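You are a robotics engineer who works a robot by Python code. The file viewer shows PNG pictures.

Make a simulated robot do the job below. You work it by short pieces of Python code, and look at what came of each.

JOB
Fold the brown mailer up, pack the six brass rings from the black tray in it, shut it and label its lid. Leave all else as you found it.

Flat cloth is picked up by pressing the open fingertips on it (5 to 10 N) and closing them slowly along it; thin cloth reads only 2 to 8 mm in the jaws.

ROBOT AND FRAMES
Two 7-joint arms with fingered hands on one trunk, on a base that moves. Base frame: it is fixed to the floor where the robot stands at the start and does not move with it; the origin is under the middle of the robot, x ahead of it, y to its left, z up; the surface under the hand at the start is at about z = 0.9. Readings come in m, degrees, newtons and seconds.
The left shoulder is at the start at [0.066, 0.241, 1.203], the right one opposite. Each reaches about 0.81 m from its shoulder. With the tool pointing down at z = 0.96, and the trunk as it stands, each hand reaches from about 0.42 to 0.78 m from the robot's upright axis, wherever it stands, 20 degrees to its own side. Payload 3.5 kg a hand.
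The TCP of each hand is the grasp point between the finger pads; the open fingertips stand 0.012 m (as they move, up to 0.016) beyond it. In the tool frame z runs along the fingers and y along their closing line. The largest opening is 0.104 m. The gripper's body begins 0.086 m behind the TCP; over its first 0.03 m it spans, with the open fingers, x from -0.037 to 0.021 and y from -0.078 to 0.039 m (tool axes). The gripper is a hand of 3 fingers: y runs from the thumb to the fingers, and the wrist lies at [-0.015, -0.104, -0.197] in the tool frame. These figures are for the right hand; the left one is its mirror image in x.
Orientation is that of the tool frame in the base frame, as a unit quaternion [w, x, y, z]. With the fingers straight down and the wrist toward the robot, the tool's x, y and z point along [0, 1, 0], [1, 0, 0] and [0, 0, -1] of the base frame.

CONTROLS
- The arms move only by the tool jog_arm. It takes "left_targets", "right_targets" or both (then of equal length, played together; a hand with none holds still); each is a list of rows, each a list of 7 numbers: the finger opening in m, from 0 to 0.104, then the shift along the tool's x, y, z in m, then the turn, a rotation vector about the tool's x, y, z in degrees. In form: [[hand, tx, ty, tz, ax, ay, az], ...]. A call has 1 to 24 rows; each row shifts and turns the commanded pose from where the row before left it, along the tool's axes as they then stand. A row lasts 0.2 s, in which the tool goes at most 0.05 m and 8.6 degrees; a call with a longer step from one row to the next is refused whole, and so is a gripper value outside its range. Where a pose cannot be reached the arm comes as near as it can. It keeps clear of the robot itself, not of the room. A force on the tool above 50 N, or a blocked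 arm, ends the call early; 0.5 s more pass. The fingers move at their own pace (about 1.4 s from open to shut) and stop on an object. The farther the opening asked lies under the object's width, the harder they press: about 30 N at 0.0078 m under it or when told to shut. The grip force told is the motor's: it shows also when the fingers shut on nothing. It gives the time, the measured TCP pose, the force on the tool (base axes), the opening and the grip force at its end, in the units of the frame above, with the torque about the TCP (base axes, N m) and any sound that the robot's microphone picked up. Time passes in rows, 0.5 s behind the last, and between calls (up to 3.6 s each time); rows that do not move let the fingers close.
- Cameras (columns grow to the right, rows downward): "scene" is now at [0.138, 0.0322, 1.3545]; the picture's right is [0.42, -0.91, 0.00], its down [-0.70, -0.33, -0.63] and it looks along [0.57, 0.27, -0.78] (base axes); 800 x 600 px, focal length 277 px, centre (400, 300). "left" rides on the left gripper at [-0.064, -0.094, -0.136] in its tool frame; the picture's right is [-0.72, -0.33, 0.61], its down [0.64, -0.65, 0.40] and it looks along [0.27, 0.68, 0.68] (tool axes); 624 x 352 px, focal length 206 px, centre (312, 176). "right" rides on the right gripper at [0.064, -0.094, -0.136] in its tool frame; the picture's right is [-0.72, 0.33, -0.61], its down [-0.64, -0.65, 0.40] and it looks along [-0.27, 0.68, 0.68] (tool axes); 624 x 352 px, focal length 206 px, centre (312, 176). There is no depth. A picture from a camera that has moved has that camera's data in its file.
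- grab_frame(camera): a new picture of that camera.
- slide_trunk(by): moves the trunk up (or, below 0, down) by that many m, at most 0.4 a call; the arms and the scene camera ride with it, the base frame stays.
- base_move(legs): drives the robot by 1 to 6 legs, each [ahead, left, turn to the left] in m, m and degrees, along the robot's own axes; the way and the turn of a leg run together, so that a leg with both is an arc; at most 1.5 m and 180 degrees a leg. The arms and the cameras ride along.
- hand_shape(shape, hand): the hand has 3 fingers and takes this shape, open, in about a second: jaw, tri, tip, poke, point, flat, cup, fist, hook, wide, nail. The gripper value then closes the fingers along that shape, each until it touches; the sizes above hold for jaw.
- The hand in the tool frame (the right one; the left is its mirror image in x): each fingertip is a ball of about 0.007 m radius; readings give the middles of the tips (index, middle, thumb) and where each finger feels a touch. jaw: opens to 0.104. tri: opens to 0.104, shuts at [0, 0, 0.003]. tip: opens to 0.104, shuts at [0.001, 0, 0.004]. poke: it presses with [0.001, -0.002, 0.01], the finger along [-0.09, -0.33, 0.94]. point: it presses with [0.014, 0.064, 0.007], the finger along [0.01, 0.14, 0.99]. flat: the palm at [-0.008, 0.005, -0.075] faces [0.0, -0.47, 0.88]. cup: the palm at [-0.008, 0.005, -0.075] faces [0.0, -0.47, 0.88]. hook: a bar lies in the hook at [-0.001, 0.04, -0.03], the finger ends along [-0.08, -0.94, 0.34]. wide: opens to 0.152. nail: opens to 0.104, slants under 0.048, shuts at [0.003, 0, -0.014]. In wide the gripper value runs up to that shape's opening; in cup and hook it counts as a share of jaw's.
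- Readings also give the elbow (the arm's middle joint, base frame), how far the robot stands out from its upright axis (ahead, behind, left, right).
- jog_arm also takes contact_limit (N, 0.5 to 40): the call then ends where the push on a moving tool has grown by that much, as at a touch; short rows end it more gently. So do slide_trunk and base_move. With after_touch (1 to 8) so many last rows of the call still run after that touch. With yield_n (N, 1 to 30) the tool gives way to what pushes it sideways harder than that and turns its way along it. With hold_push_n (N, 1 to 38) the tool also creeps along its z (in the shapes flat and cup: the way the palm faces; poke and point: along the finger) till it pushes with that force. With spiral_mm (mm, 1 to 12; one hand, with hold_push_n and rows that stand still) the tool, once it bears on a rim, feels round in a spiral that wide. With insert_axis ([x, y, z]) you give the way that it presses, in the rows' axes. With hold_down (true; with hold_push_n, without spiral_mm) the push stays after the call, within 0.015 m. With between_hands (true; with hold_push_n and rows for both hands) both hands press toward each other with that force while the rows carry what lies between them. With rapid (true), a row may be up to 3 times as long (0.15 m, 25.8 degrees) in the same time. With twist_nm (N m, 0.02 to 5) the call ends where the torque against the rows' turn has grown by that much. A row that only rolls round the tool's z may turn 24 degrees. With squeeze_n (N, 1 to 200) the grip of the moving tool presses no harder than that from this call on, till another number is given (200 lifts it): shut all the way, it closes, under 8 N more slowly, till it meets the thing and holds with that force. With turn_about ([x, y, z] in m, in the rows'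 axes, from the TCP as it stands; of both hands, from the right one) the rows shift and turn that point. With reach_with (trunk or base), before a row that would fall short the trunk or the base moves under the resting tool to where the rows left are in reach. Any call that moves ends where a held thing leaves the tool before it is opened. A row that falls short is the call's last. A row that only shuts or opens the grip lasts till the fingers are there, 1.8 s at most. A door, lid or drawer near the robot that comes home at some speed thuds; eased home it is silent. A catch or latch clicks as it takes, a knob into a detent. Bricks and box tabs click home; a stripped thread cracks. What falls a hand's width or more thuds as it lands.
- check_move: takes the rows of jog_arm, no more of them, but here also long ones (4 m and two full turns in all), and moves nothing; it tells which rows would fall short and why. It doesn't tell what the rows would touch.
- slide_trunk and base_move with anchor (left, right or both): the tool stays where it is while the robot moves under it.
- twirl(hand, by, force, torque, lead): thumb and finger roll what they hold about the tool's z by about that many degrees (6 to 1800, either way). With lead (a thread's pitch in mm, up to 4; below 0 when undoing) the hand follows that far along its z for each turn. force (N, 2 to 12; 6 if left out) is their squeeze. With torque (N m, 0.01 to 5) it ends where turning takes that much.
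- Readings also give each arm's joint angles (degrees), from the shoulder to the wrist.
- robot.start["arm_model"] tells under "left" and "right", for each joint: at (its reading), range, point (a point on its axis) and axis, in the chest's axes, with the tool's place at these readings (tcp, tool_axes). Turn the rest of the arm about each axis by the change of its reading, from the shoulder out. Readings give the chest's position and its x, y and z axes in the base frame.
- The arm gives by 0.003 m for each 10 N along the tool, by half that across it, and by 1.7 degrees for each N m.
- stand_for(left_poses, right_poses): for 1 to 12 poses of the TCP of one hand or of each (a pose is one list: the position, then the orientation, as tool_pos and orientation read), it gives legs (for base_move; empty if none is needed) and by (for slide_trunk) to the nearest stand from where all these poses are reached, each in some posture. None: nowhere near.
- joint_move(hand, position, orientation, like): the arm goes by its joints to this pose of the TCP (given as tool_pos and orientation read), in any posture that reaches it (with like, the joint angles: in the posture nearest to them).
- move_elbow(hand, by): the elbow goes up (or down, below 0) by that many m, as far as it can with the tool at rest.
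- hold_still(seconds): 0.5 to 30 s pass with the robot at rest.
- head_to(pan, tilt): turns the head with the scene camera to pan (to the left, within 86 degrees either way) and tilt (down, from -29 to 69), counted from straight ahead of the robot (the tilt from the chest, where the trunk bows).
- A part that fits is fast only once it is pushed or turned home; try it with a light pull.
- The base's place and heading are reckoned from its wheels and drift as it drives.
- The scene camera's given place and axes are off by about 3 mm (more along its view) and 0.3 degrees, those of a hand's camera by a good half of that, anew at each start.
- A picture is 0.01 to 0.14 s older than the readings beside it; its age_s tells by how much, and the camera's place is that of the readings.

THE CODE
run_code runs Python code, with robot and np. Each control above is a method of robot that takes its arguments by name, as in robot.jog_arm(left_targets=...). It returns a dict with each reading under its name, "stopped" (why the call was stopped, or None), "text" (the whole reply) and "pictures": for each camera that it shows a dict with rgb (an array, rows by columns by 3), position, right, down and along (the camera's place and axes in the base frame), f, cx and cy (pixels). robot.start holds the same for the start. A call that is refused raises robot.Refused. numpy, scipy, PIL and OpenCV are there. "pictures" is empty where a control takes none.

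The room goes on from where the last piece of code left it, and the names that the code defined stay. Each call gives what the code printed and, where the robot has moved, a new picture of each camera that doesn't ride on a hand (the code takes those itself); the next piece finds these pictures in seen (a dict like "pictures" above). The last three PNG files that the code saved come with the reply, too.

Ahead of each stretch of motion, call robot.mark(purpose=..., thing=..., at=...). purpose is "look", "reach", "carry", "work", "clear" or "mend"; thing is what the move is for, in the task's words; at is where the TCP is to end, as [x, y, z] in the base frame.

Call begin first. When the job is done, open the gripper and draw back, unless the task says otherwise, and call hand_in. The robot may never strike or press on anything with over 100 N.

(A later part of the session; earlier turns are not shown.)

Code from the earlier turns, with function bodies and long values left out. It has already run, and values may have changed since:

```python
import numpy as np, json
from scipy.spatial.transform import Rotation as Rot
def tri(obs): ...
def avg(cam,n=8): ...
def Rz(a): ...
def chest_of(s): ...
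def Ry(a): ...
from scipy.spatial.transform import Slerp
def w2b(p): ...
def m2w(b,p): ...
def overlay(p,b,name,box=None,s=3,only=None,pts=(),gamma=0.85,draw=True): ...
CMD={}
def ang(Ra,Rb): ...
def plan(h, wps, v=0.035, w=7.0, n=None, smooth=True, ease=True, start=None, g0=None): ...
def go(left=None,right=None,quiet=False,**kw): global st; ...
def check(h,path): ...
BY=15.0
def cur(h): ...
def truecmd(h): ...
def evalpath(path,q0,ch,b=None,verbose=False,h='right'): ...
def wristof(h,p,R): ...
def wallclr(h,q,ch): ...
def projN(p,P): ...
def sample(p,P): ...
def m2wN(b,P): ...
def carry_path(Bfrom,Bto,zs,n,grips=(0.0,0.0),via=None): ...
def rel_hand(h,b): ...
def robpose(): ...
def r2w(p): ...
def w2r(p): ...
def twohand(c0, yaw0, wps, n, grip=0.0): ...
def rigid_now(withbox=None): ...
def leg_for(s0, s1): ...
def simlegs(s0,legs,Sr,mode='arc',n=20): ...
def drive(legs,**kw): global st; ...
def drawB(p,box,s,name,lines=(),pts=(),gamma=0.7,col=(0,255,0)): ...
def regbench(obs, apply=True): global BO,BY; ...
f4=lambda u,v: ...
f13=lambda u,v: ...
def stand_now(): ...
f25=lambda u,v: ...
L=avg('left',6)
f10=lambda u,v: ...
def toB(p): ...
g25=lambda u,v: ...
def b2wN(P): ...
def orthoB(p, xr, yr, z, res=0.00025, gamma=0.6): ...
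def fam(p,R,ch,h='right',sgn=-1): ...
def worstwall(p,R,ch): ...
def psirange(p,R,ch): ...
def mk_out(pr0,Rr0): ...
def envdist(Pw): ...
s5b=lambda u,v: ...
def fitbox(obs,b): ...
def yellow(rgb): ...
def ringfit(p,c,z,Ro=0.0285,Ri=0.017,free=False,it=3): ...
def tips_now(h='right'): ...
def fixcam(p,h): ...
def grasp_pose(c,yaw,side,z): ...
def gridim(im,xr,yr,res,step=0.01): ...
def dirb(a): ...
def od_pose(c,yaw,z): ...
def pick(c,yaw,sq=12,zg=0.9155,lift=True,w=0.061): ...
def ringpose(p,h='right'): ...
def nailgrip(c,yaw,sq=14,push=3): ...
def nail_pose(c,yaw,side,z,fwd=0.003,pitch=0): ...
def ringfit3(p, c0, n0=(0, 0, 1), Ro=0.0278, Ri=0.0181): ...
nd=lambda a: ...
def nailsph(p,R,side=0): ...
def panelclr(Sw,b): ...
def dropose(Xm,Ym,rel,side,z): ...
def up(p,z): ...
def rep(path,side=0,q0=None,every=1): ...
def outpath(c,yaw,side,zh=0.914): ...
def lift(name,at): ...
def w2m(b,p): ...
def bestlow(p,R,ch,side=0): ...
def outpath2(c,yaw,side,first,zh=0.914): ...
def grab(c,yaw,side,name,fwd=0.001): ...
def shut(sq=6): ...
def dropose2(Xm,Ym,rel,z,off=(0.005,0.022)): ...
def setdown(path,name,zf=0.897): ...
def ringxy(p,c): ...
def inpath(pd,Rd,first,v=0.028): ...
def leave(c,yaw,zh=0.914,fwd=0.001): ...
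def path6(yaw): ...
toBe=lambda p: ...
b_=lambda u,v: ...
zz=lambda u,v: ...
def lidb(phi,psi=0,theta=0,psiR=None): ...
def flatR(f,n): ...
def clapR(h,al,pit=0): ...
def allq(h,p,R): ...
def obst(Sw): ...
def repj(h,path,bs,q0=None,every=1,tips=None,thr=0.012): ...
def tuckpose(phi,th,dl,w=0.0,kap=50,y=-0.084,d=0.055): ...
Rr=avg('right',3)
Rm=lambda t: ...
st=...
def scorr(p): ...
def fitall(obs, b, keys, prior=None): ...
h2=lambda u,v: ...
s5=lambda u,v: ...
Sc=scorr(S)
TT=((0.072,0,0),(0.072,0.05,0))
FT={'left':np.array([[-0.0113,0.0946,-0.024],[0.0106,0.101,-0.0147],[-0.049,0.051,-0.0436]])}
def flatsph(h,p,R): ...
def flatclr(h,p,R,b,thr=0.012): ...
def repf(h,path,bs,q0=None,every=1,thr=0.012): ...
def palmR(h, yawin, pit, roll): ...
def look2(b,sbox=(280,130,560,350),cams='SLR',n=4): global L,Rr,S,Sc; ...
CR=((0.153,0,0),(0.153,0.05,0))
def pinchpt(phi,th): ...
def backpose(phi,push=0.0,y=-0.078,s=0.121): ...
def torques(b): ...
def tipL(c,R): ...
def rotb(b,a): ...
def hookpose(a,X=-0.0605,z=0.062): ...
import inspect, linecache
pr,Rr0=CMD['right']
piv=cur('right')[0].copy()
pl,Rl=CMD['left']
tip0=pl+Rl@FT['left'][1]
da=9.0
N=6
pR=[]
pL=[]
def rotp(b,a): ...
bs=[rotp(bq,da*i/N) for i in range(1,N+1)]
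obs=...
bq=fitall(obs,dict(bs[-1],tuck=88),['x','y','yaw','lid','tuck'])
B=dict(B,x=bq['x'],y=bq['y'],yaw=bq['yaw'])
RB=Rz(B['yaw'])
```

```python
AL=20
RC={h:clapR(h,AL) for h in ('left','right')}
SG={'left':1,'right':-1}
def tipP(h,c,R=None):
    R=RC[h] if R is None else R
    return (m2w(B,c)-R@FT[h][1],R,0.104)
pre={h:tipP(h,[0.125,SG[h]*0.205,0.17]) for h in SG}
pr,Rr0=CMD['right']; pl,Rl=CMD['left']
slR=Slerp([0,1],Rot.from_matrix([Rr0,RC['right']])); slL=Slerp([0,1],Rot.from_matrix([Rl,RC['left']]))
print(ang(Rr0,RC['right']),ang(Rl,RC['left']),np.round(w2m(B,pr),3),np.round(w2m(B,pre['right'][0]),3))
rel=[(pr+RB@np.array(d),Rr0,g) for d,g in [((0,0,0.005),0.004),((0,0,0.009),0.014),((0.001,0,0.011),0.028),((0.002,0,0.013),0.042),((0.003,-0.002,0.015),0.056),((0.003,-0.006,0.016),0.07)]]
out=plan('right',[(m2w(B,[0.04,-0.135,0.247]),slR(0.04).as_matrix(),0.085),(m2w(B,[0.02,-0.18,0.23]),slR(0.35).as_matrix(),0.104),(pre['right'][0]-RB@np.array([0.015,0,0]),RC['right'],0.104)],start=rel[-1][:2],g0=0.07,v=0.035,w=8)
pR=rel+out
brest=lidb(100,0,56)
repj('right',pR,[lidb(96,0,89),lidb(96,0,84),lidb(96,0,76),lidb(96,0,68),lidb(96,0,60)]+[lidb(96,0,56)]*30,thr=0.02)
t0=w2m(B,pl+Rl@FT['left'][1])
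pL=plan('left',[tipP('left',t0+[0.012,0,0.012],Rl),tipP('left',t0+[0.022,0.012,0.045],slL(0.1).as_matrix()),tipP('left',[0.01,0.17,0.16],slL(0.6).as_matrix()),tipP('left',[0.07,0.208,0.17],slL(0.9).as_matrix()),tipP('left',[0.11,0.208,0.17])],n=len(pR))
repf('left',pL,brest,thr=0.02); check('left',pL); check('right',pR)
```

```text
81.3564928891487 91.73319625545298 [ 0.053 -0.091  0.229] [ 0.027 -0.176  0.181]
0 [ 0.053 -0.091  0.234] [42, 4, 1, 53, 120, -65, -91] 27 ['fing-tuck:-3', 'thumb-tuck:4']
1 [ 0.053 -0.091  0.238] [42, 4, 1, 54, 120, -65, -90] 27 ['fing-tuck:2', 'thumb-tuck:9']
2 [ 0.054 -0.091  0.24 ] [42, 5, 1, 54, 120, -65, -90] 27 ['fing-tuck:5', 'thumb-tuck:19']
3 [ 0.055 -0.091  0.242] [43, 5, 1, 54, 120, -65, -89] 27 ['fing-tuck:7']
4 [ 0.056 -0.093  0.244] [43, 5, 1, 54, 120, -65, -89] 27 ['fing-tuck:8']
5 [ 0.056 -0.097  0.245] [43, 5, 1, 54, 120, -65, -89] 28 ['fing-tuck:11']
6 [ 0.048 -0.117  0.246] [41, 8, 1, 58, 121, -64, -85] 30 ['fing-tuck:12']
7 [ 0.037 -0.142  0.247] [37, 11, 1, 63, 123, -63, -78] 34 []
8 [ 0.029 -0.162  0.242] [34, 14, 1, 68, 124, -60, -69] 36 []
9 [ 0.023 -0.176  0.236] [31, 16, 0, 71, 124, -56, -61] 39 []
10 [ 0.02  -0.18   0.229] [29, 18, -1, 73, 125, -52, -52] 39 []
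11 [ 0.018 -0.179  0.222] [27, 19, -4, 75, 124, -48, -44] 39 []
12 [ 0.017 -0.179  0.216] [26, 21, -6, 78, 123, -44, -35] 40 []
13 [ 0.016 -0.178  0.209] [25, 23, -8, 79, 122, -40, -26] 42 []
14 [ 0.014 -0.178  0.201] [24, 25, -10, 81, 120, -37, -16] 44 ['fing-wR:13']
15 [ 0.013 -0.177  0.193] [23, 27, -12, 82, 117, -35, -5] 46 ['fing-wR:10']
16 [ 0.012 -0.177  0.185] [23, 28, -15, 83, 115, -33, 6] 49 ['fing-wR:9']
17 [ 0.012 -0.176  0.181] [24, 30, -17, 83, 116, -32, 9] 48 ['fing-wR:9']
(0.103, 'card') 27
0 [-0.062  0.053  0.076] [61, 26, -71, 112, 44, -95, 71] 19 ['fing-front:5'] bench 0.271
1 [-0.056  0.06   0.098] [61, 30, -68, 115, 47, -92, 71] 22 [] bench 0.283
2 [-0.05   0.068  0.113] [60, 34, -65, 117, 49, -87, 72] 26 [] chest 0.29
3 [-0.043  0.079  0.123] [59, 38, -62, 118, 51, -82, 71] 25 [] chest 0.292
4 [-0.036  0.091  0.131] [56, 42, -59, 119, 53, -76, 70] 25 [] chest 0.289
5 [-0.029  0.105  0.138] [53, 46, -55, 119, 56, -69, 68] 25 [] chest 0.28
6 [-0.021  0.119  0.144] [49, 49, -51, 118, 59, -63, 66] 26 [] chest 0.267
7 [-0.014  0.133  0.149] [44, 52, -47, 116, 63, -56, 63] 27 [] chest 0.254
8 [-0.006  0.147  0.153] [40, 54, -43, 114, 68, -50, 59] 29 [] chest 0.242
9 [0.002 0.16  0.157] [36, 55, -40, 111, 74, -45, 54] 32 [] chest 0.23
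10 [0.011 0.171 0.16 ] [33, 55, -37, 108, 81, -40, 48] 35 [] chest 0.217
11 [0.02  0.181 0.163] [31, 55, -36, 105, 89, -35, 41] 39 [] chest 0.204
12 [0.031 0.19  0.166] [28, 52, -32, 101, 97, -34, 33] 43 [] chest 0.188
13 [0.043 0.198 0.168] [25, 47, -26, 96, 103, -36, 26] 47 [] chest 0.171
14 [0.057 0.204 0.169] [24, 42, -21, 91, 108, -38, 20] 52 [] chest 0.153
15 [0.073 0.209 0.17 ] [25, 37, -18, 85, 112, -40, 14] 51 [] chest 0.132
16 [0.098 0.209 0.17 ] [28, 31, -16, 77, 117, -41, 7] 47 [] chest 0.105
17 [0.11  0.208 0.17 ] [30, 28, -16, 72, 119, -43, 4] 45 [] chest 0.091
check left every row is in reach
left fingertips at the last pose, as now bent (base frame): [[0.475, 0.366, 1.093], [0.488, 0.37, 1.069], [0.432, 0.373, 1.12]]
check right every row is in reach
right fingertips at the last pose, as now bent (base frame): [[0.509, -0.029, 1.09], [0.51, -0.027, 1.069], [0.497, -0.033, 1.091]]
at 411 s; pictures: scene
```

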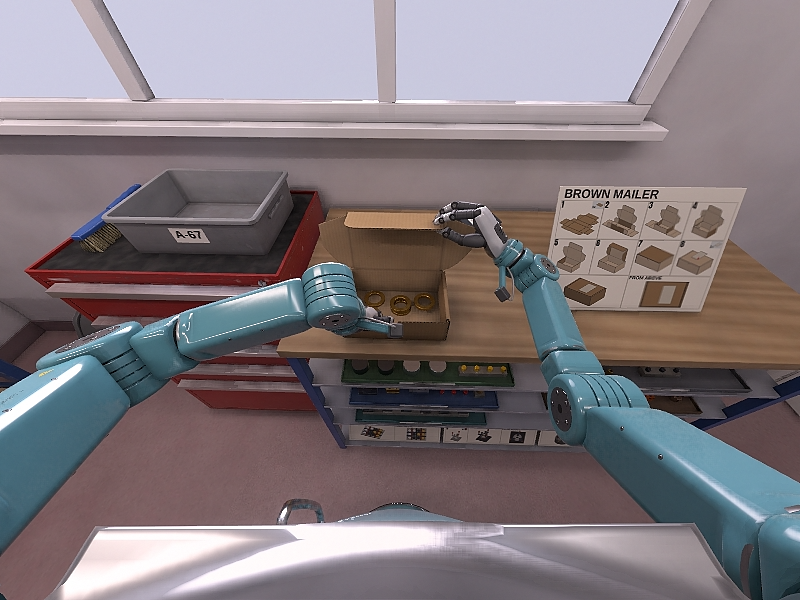

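```python
rel=[(pr+RB@np.array(d),Rr0,g) for d,g in [((-0.002,0,0.005),0.004),((-0.006,0,0.009),0.014),((-0.010,0,0.011),0.028),((-0.014,-0.001,0.013),0.042),((-0.018,-0.004,0.015),0.056),((-0.022,-0.012,0.016),0.07)]]
preR=tipP('right',[0.09,-0.212,0.17])
out=plan('right',[(m2w(B,[0.015,-0.145,0.247]),slR(0.04).as_matrix(),0.085),(m2w(B,[-0.005,-0.185,0.23]),slR(0.35).as_matrix(),0.104),preR],start=rel[-1][:2],g0=0.07,v=0.035,w=8)
pR=rel+out
for ph in (80,90): repj('right',pR,lidb(ph,0,56),thr=0.02)
```

```text
0 [ 0.051 -0.091  0.234] [42, 4, 1, 54, 120, -65, -90] 27 ['fing-lid:5', 'thumb-lid:-4', 'fing-wR:20', 'thumb-wR:6', 'fing-tuck:2', 'thumb-tuck:-2']
1 [ 0.047 -0.091  0.238] [41, 4, 1, 57, 119, -64, -89] 27 ['fing-lid:12', 'thumb-lid:1', 'thumb-wR:10', 'fing-tuck:8', 'thumb-tuck:1']
2 [ 0.043 -0.091  0.24 ] [39, 4, 1, 59, 119, -64, -87] 27 ['thumb-lid:7', 'thumb-wR:15', 'fing-tuck:15', 'thumb-tuck:8']
3 [ 0.039 -0.092  0.242] [38, 5, 1, 61, 118, -63, -86] 27 ['thumb-lid:13', 'thumb-wR:19', 'thumb-tuck:14']
4 [ 0.035 -0.095  0.244] [38, 5, 2, 63, 118, -63, -85] 27 ['thumb-lid:20']
5 [ 0.031 -0.103  0.245] [37, 5, 2, 65, 118, -64, -84] 28 []
6 [ 0.024 -0.122  0.246] [35, 7, 5, 67, 117, -65, -80] 29 []
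7 [ 0.014 -0.148  0.247] [32, 10, 5, 71, 119, -64, -76] 32 []
8 [ 0.006 -0.165  0.244] [29, 12, 5, 75, 120, -61, -67] 35 []
9 [-0.001 -0.178  0.238] [27, 15, 4, 77, 121, -58, -60] 37 []
10 [-0.005 -0.185  0.232] [24, 16, 3, 80, 121, -55, -52] 39 []
11 [-0.006 -0.185  0.226] [23, 18, 1, 81, 121, -51, -45] 41 []
12 [-0.006 -0.185  0.22 ] [21, 20, -1, 83, 121, -47, -37] 42 []
13 [-0.007 -0.184  0.213] [20, 22, -3, 85, 120, -43, -29] 44 []
14 [-0.007 -0.184  0.207] [19, 23, -5, 86, 118, -40, -20] 45 ['fing-wR:17']
15 [-0.008 -0.184  0.2  ] [19, 25, -7, 87, 117, -37, -11] 47 ['fing-wR:6']
16 [-0.008 -0.184  0.192] [19, 27, -9, 87, 115, -35, -1] 49 ['fing-wR:4']
17 [-0.008 -0.183  0.184] [19, 29, -12, 88, 113, -34, 8] 51 ['fing-wR:4']
18 [-0.008 -0.183  0.181] [19, 31, -14, 88, 114, -32, 12] 50 ['fing-wR:4']
(0.105, 'card') 27
0 [ 0.051 -0.091  0.234] [42, 4, 1, 54, 120, -65, -90] 27 ['fing-lid:9', 'fing-tuck:-8', 'thumb-tuck:15']
1 [ 0.047 -0.091  0.238] [41, 4, 1, 57, 119, -64, -89] 27 ['fing-lid:17', 'fing-tuck:-7', 'thumb-tuck:18']
2 [ 0.043 -0.091  0.24 ] [39, 4, 1, 59, 119, -64, -87] 27 ['fing-tuck:-5']
3 [ 0.039 -0.092  0.242] [38, 5, 1, 61, 118, -63, -86] 27 ['fing-tuck:0']
4 [ 0.035 -0.095  0.244] [38, 5, 2, 63, 118, -63, -85] 27 ['fing-tuck:6']
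5 [ 0.031 -0.103  0.245] [37, 5, 2, 65, 118, -64, -84] 28 ['fing-tuck:11']
6 [ 0.024 -0.122  0.246] [35, 7, 5, 67, 117, -65, -80] 29 ['fing-tuck:16']
7 [ 0.014 -0.148  0.247] [32, 10, 5, 71, 119, -64, -76] 32 []
8 [ 0.006 -0.165  0.244] [29, 12, 5, 75, 120, -61, -67] 35 []
9 [-0.001 -0.178  0.238] [27, 15, 4, 77, 121, -58, -60] 37 []
10 [-0.005 -0.185  0.232] [24, 16, 3, 80, 121, -55, -52] 39 []
11 [-0.006 -0.185  0.226] [23, 18, 1, 81, 121, -51, -45] 41 []
12 [-0.006 -0.185  0.22 ] [21, 20, -1, 83, 121, -47, -37] 42 []
13 [-0.007 -0.184  0.213] [20, 22, -3, 85, 120, -43, -29] 44 []
14 [-0.007 -0.184  0.207] [19, 23, -5, 86, 118, -40, -20] 45 []
15 [-0.008 -0.184  0.2  ] [19, 25, -7, 87, 117, -37, -11] 47 []
16 [-0.008 -0.184  0.192] [19, 27, -9, 87, 115, -35, -1] 49 []
17 [-0.008 -0.183  0.184] [19, 29, -12, 88, 113, -34, 8] 51 []
18 [-0.008 -0.183  0.181] [19, 31, -14, 88, 114, -32, 12] 50 []
(0.105, 'card') 27
at 411 s; pictures: none, as the robot has not moved
```

```python
rel=[(pr+RB@np.array(d),Rr0,g) for d,g in [((-0.001,0,0.005),0.004),((-0.004,0,0.009),0.014),((-0.007,0,0.012),0.028),((-0.010,-0.001,0.014),0.042),((-0.014,-0.004,0.016),0.056),((-0.019,-0.012,0.017),0.07),((-0.026,-0.03,0.018),0.08)]]
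robot.mark(purpose='clear',thing='tuck flap of the brown mailer',at=[float(x) for x in rel[-1][0]])
r=go(left=pL[:7],right=rel)
bq=lidb(88,0,56)
look2(bq)
```

```text
t 413.8 stopped None
  left [0.2923, 0.1971, 1.0518] [0.18, 0.564, 0.771, -0.235] F [-0.7, 0.0, -0.3] w 0.0002 gf 0.0 q [47.9, 48.4, -49.2, 117.3, 59.7, -64.6, 64.5] elb [-0.053, 0.43, 1.1603]
  right [0.5004, 0.0241, 1.1464] [-0.03, 0.096, 0.771, 0.629] F [0.6, 0.3, 1.1] w 0.0807 gf 0.0 q [35.1, 8.3, 1.7, 68.0, 118.8, -62.6, -80.8] elb [0.2078, -0.2583, 1.0659]
   left joints allow a turn about the tool's z of : [200.0, -130.0]
   right joints allow a turn about the tool's z of : [40.0, -60.0]
   stops so far : 1, the hardest at 50 N
   err mm left [ 1.5  1.  -1. ] 0.7
   err mm right [-0.6 -0.3 -0.2] 1.3
at 414 s; pictures: scene, o0.png, o1.png, o2.png
```

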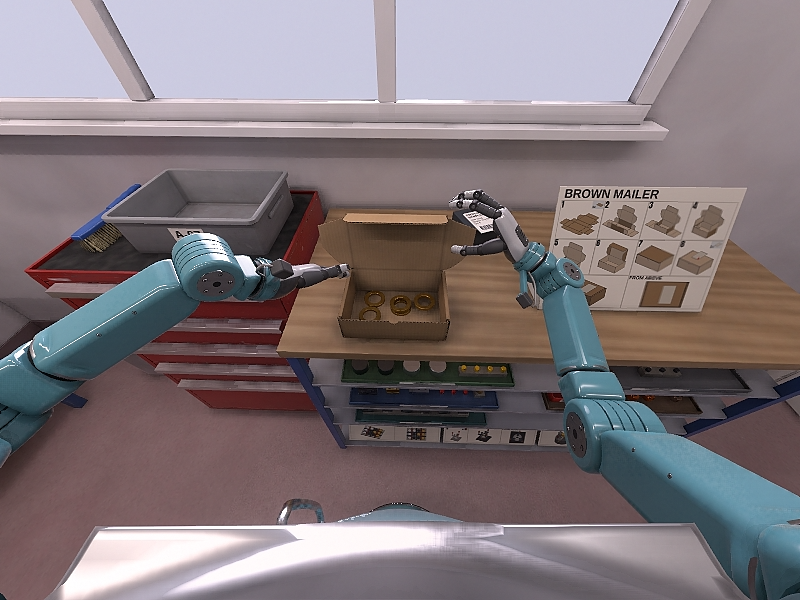

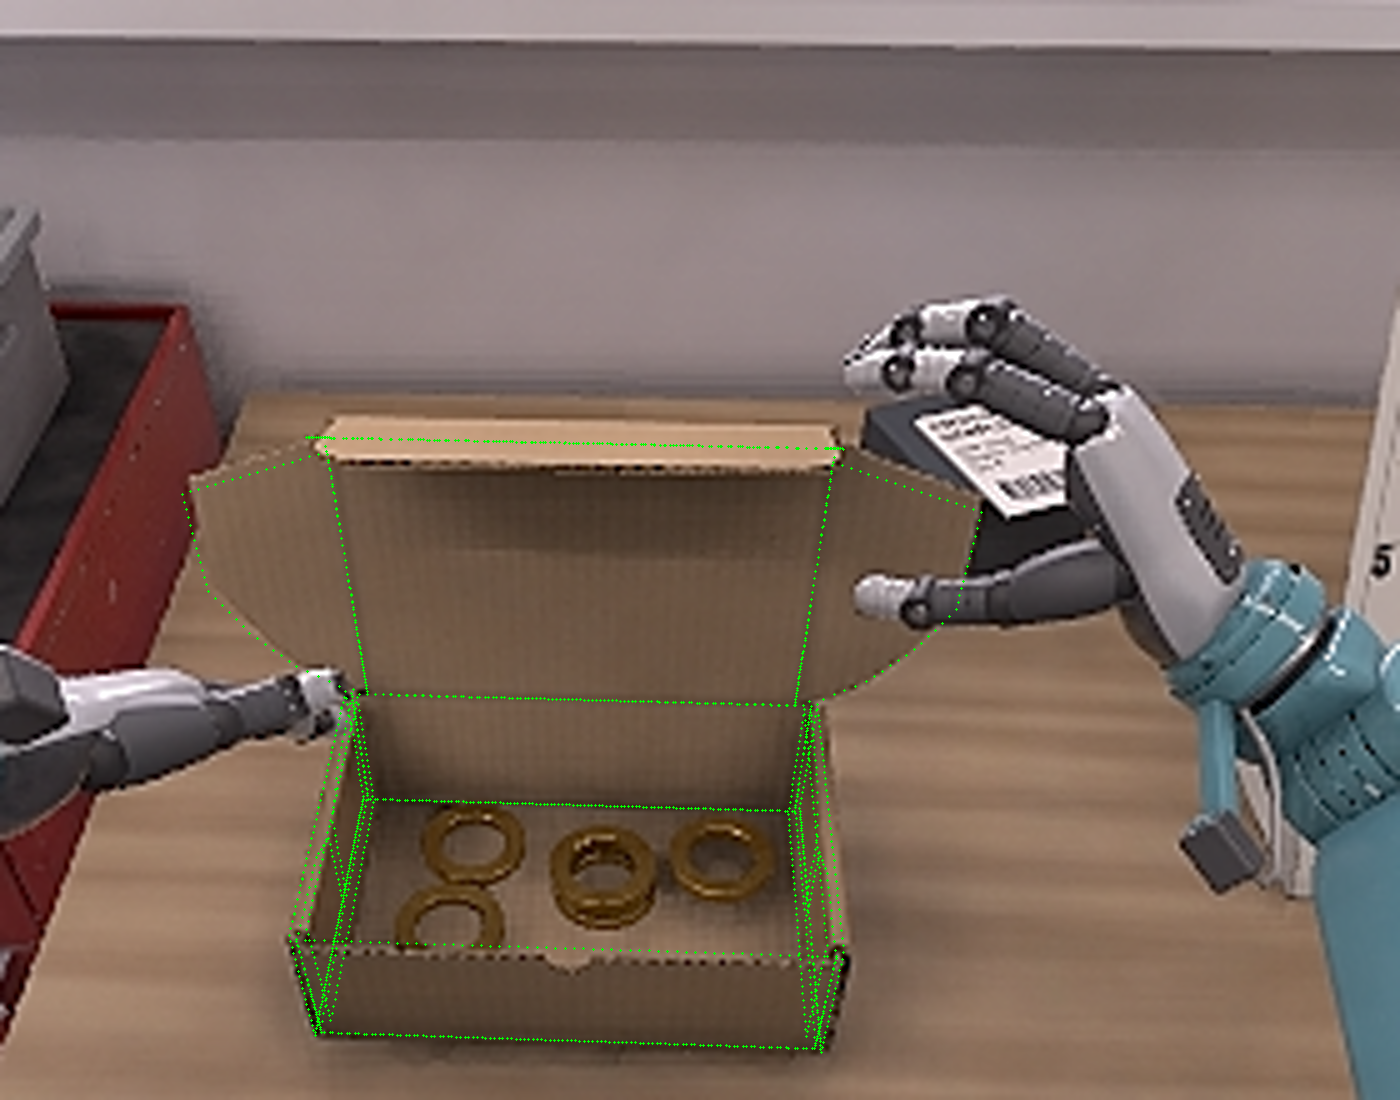

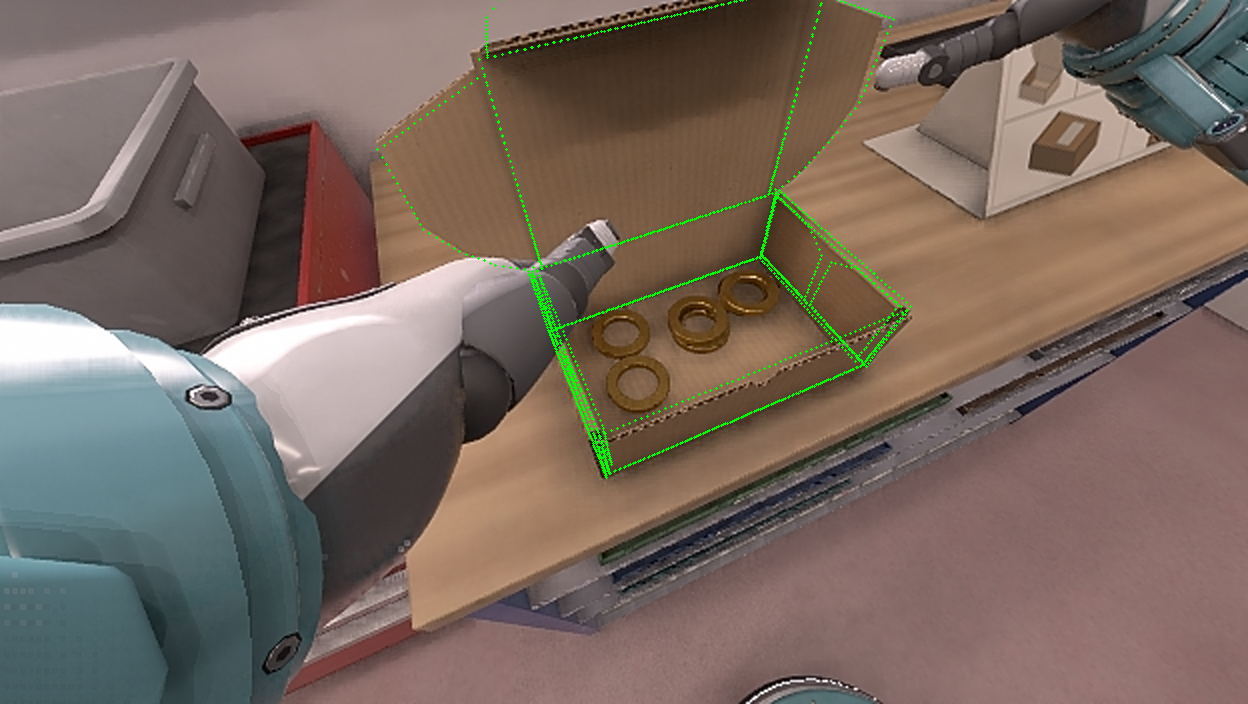

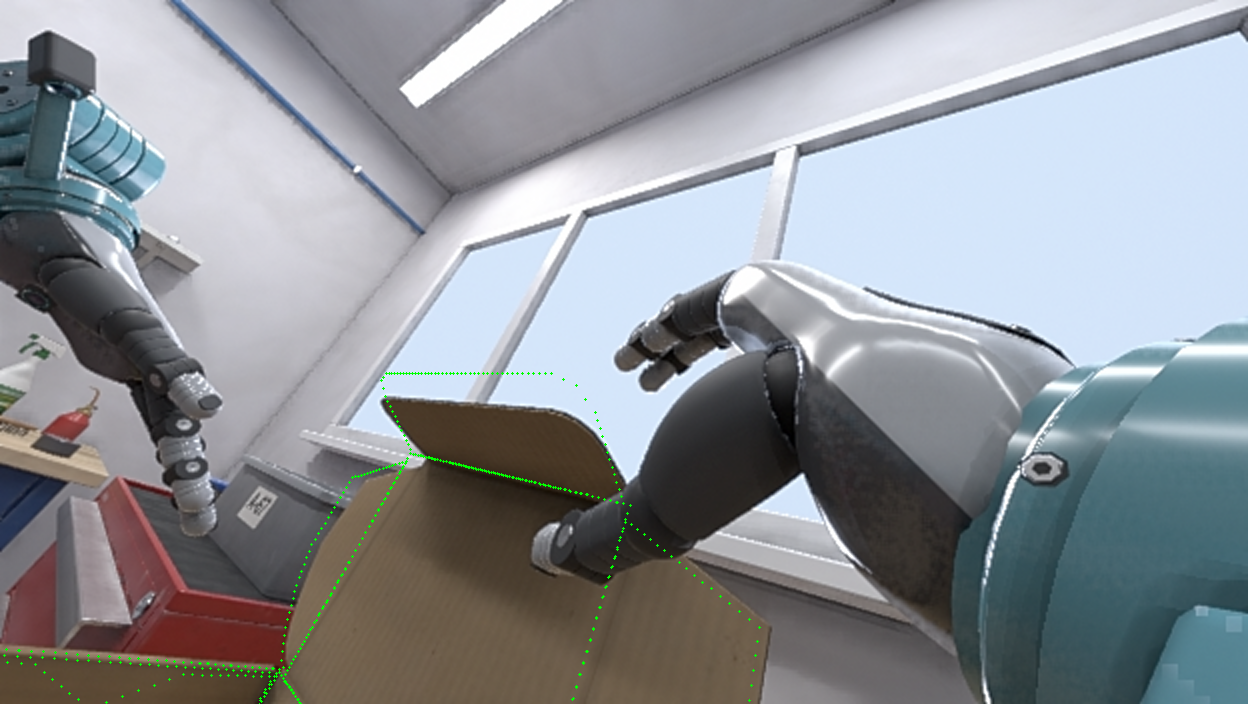

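```python
from PIL import Image
L8=avg('left',8); S8=avg('scene',8)
Image.fromarray(np.uint8(L8['rgb'])).crop((280,120,420,220)).resize((1400,1000),Image.BICUBIC).save('z0.png')
Image.fromarray(np.uint8(S8['rgb'])).crop((340,275,455,340)).resize((1380,780),Image.BICUBIC).save('z1.png')
obs=[(Sc,s5(832,1047),'m',(-0.0794,-0.1229,0)),(Sc,s5(850,952),'m',(-0.0794,-0.1229,0.081)),(Sc,s5(190,480),'wL',(0.069,-0.122,0)),(Sc,s5(979,499),'wR',(0.069,0.122,0)),(Sc,s5(318,1036),'m',(-0.0794,0.1229,0)),(Sc,s5(290,938),'m',(-0.0794,0.1229,0.081)),
 (Sc,s5(450,464),'tuck',TT),(Sc,s5(740,471),'tuck',TT),(Sc,s5(600,421),'lid',CR),
 (L,h2(375,140),'wL',(0.069,-0.122,0)),(L,h2(884,20),'wR',(0.069,0.122,0)),(L,h2(608,479),'m',(-0.0794,0.1229,0)),(L,h2(868,367),'m',(-0.0794,-0.1229,0)),(L,h2(600,20),'tuck',TT),
 (Rr,h2(770,627),'wR',(0.069,0.122,0)),(Rr,h2(480,403),'tuck',TT)]
bq=fitall(obs,lidb(93,0,75),['x','y','yaw','lid','tuck'])
overlay(Sc,bq,'o0.png',(280,130,560,350),5)
```

```text
res [-1.1  1.5  0.1 -0.2 -0.2  0.5  0.2 -0.  -0.6  0.5 -0.4 -0.7  0.8  0.6
  1.3  1.7  0.9 -0.6 -2.5 -0.6 -0.  -0.2 -0.4 -0.8 -0.2  2.9  0.3]
shift [-0.8 -0.9] dyaw 0.16 phi 93.1 {'tuck': 74.9}
at 414 s; pictures: z0.png, z1.png, o0.png
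```

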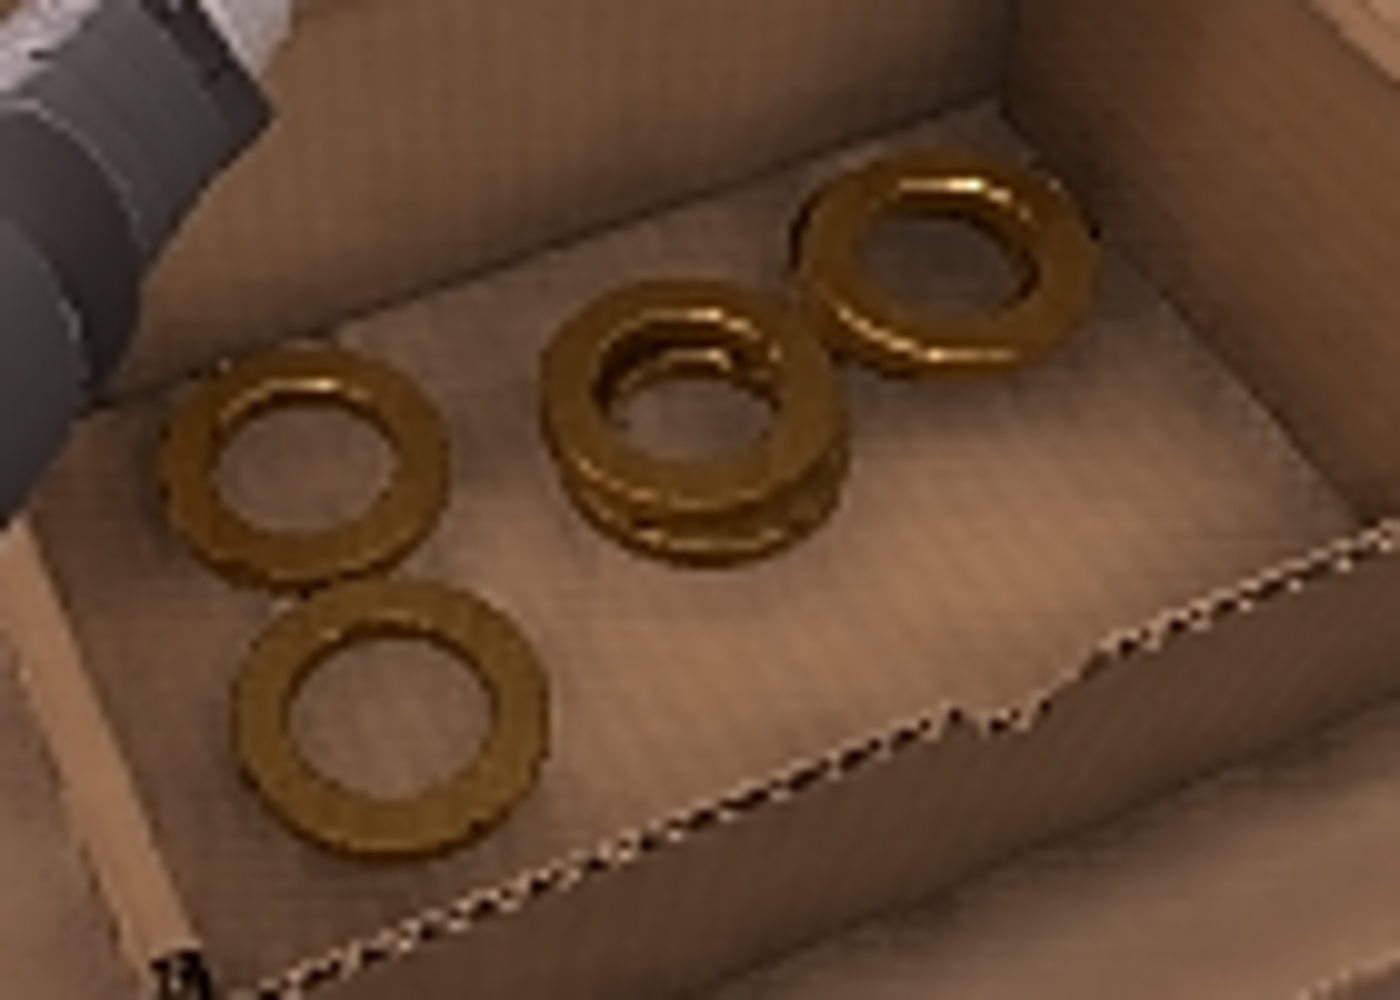

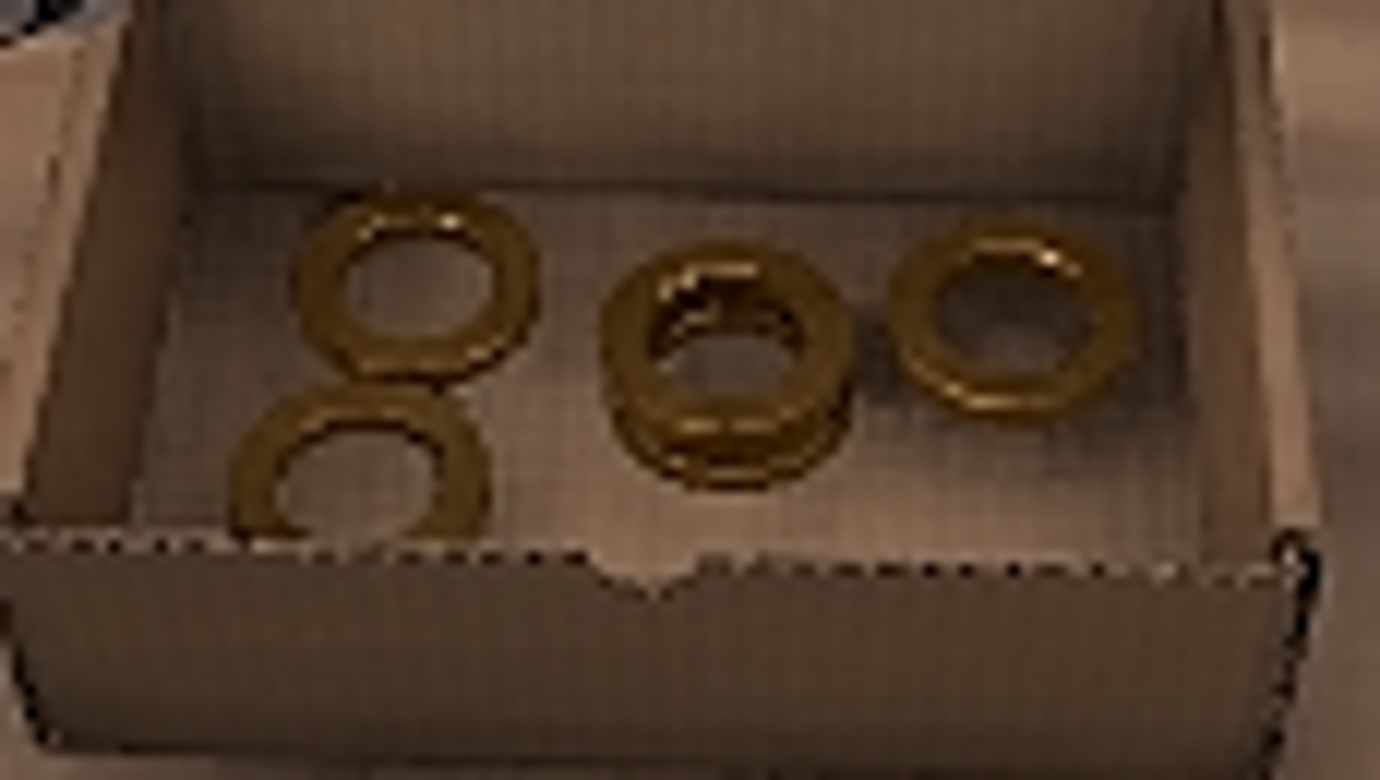

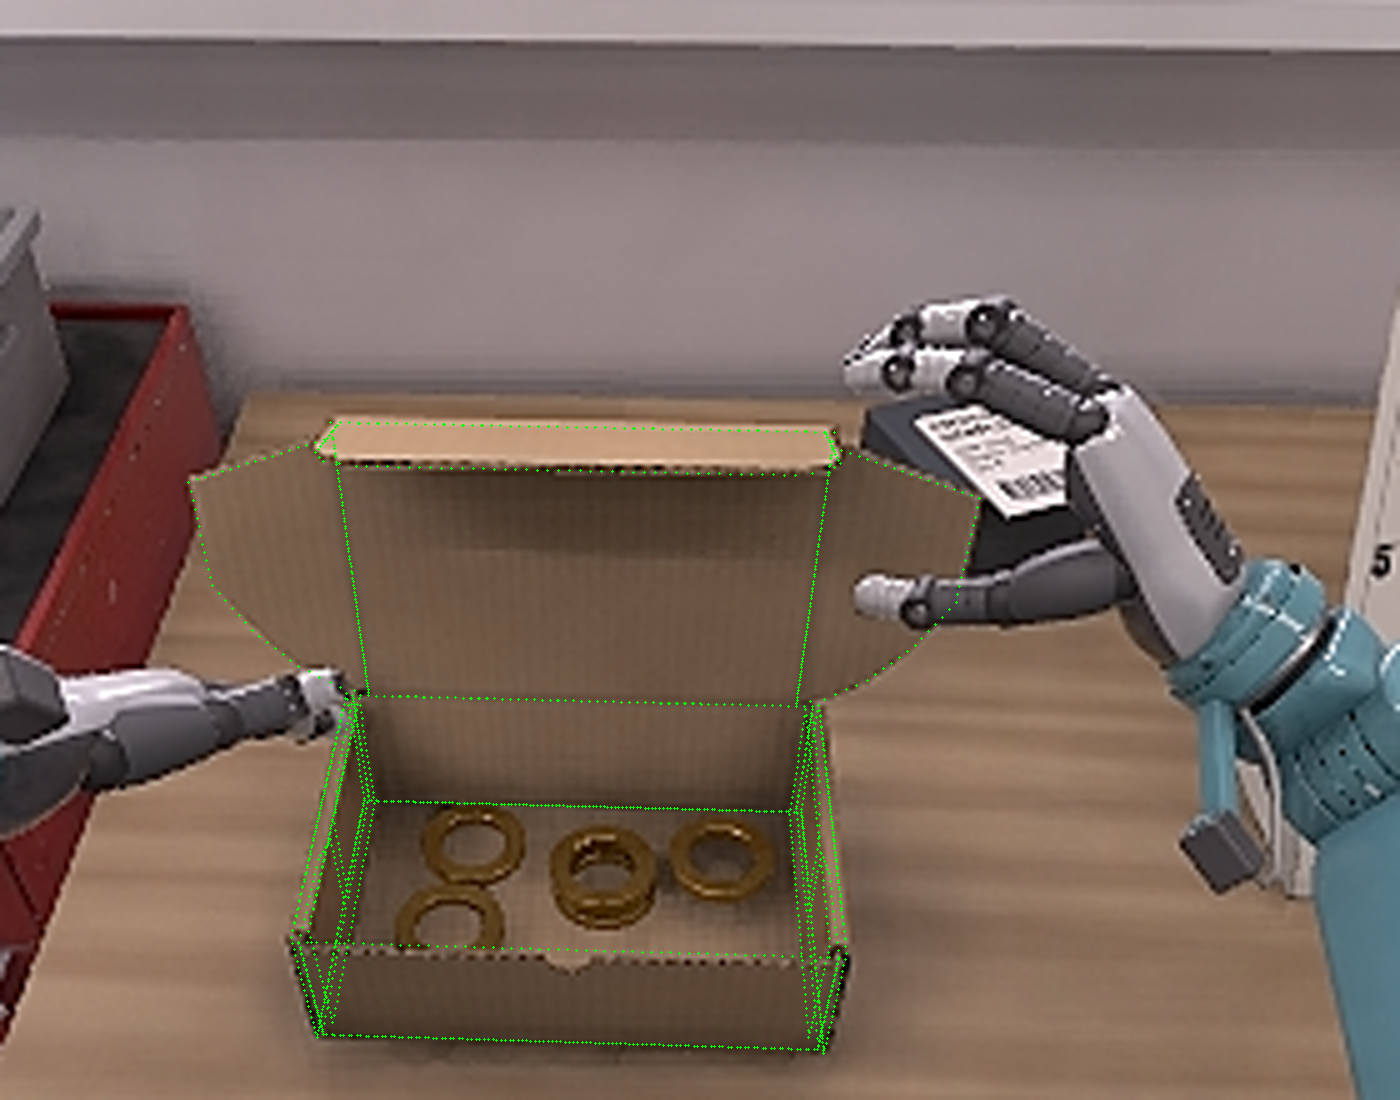

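```python
keys=sorted([k for k in linecache.cache if k.startswith('code')],key=lambda s:int(s[4:]))
import re
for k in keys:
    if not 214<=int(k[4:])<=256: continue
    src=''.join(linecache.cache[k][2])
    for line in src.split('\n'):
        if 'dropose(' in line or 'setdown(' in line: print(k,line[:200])
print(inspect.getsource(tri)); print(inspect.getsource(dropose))
S8c=scorr(S8)
zl=lambda u,v:(280+u/10-0.5,120+v/10-0.5); zs=lambda u,v:(340+u/12-0.5,275+v/12-0.5)
for nm,a,b_ in [('left back',(305,463),(416,285)),('left front',(390,715),(360,485)),('centre top',(690,392),(728,335)),('right',(945,255),(1013,312))]:
    try: 
        x=tri([(L8,zl(*a)),(S8c,zs(*b_))]); print(nm,x if not isinstance(x,np.ndarray) else np.round(w2m(bq,x),4))
    except Exception as e: print(e)
```

```text
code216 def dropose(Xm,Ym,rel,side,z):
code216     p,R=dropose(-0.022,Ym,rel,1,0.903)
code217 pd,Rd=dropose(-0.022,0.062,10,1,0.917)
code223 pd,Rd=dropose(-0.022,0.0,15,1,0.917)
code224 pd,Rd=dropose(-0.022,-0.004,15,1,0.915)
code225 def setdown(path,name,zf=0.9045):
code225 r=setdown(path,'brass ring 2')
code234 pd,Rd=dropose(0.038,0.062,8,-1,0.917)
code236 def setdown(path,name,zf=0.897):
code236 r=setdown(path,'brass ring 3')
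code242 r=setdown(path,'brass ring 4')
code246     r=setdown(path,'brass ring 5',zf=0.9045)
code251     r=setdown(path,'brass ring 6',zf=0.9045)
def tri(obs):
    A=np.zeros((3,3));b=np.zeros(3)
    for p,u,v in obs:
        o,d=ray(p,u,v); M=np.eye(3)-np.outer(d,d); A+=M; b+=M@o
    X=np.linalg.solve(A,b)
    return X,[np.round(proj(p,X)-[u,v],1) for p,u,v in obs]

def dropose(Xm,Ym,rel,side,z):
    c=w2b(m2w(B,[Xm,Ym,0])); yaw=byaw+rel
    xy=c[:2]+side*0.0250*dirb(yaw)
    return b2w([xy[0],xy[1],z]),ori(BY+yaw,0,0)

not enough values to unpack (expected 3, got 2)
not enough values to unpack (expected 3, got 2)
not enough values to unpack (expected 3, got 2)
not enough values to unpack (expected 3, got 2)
at 414 s; pictures: none, as the robot has not moved
```

```python
for nm,a,b_ in [('left back',(305,463),(416,285)),('left front',(390,715),(360,485)),('centre top',(690,392),(728,335)),('right',(945,255),(1013,312))]:
    x,res=tri([(L8,*zl(*a)),(S8c,*zs(*b_))]); print(nm,np.round(w2m(bq,x),4),res)
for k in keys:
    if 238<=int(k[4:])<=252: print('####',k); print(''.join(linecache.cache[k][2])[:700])
```

```text
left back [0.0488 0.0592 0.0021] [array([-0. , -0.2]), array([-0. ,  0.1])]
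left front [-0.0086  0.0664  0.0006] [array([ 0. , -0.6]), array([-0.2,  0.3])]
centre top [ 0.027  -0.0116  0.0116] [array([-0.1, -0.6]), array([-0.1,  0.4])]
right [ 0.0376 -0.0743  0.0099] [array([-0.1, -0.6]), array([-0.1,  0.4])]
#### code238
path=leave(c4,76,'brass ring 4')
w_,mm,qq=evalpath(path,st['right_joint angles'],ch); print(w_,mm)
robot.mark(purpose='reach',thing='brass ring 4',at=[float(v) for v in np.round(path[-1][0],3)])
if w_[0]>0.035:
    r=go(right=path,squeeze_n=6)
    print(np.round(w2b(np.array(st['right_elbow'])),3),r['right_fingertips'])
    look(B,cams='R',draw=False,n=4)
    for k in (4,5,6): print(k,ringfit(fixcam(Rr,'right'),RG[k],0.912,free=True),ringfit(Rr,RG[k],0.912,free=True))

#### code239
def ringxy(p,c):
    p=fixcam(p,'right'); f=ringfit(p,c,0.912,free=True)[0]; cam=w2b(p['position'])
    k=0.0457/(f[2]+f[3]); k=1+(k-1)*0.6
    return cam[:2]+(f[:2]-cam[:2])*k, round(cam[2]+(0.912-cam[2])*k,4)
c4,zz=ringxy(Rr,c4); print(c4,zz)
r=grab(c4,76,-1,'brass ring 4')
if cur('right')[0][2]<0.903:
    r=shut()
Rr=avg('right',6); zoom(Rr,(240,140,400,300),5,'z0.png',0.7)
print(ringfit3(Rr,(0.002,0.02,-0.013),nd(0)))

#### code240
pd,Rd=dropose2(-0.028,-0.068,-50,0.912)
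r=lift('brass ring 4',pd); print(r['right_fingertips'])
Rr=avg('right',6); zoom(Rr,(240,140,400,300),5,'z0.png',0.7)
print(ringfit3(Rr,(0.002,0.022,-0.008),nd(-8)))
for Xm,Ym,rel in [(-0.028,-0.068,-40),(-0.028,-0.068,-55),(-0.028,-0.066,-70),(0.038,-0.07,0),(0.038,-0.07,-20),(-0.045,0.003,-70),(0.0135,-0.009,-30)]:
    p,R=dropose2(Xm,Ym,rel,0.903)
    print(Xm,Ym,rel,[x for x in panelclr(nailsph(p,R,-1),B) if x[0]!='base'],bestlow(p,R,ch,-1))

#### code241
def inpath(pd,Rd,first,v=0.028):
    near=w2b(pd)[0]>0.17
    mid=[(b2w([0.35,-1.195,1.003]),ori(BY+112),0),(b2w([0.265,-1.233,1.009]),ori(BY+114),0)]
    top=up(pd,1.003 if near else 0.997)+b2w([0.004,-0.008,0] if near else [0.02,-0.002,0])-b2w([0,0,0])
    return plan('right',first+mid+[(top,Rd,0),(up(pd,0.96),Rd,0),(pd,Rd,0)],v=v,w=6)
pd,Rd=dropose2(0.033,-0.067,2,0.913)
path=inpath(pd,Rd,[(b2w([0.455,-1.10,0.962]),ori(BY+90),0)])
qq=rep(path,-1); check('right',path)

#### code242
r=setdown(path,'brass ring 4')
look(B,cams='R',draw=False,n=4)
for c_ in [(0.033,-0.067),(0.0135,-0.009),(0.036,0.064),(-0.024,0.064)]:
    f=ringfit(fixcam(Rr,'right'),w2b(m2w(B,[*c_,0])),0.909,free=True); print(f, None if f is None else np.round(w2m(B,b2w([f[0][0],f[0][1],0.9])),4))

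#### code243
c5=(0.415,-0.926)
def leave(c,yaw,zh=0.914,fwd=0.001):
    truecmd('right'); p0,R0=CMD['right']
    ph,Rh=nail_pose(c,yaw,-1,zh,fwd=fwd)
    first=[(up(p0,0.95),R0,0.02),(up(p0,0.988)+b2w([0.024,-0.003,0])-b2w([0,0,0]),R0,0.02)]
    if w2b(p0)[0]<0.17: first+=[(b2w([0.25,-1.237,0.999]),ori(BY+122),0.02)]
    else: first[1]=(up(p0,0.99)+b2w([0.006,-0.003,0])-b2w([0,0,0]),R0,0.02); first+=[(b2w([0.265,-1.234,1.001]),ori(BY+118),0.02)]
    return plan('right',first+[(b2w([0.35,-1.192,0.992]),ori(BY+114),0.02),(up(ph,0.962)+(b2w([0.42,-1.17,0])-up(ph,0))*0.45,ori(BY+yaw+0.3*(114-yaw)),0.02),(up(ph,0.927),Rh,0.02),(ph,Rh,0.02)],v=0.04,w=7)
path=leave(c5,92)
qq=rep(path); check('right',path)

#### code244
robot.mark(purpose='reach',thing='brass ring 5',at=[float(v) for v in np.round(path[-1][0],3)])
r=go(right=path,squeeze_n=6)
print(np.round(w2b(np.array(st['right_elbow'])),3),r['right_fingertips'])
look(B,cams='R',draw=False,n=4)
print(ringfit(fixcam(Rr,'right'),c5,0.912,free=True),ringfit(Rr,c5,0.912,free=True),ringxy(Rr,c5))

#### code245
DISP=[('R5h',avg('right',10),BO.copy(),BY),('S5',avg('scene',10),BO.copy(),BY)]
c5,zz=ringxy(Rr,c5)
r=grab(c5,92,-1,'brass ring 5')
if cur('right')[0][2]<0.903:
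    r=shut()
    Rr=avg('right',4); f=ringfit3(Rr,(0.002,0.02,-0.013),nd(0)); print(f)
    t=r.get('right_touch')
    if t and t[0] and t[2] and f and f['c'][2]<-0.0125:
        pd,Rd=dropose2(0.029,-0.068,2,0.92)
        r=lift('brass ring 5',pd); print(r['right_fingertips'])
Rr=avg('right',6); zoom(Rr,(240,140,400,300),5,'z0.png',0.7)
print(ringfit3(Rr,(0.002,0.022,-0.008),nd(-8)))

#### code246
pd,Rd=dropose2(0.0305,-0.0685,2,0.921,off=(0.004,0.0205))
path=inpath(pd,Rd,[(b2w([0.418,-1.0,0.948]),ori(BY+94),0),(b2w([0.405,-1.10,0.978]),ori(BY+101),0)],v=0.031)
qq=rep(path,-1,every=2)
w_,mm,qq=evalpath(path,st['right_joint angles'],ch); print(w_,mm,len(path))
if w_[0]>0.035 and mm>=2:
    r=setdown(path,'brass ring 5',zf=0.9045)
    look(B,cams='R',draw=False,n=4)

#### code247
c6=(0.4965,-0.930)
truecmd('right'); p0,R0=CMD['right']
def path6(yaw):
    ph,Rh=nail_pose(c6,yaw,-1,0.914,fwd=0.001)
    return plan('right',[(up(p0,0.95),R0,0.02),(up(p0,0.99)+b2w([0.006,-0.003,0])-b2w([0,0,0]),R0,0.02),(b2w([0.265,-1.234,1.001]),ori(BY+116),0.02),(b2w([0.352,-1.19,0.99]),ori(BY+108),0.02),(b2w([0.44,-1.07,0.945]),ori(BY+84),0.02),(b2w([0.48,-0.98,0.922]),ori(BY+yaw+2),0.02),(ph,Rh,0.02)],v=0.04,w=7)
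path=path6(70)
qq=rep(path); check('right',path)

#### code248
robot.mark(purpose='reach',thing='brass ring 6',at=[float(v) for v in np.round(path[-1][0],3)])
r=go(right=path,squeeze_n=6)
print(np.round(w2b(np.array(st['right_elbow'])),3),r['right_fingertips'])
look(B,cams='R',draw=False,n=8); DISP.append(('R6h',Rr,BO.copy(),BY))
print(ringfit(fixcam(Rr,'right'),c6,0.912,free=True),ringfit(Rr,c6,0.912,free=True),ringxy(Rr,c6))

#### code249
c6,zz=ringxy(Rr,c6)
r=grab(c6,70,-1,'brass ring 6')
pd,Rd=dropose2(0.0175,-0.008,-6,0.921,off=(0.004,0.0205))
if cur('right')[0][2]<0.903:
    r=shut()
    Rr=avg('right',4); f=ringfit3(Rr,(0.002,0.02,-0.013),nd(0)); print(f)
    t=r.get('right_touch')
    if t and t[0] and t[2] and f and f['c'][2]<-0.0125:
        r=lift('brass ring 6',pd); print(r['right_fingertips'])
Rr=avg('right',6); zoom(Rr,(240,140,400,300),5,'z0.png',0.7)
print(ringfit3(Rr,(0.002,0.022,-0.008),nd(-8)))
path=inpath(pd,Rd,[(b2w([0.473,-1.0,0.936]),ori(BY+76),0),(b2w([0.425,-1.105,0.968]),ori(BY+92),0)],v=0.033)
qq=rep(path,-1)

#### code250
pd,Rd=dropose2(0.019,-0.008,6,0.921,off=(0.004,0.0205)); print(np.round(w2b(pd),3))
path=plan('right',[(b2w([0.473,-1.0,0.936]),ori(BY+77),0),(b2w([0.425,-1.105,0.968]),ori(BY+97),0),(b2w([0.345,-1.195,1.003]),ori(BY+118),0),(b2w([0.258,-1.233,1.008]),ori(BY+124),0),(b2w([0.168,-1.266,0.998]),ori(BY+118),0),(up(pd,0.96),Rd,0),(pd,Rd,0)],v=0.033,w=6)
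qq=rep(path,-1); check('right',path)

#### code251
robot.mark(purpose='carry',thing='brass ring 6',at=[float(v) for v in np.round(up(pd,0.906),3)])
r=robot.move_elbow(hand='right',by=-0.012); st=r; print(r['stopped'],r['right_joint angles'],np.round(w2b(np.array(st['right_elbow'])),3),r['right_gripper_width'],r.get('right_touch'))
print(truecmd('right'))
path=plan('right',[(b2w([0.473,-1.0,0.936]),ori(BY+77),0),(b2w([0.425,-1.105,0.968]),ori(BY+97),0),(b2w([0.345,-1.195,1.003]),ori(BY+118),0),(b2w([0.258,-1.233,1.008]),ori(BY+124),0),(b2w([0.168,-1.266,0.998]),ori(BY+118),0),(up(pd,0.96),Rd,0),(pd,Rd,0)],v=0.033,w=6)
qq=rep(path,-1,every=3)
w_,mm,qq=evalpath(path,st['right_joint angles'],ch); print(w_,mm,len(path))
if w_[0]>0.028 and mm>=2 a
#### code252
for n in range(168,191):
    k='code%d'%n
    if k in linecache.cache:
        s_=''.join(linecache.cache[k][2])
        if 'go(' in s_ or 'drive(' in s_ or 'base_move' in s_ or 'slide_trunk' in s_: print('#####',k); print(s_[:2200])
at 414 s; pictures: none, as the robot has not moved
```

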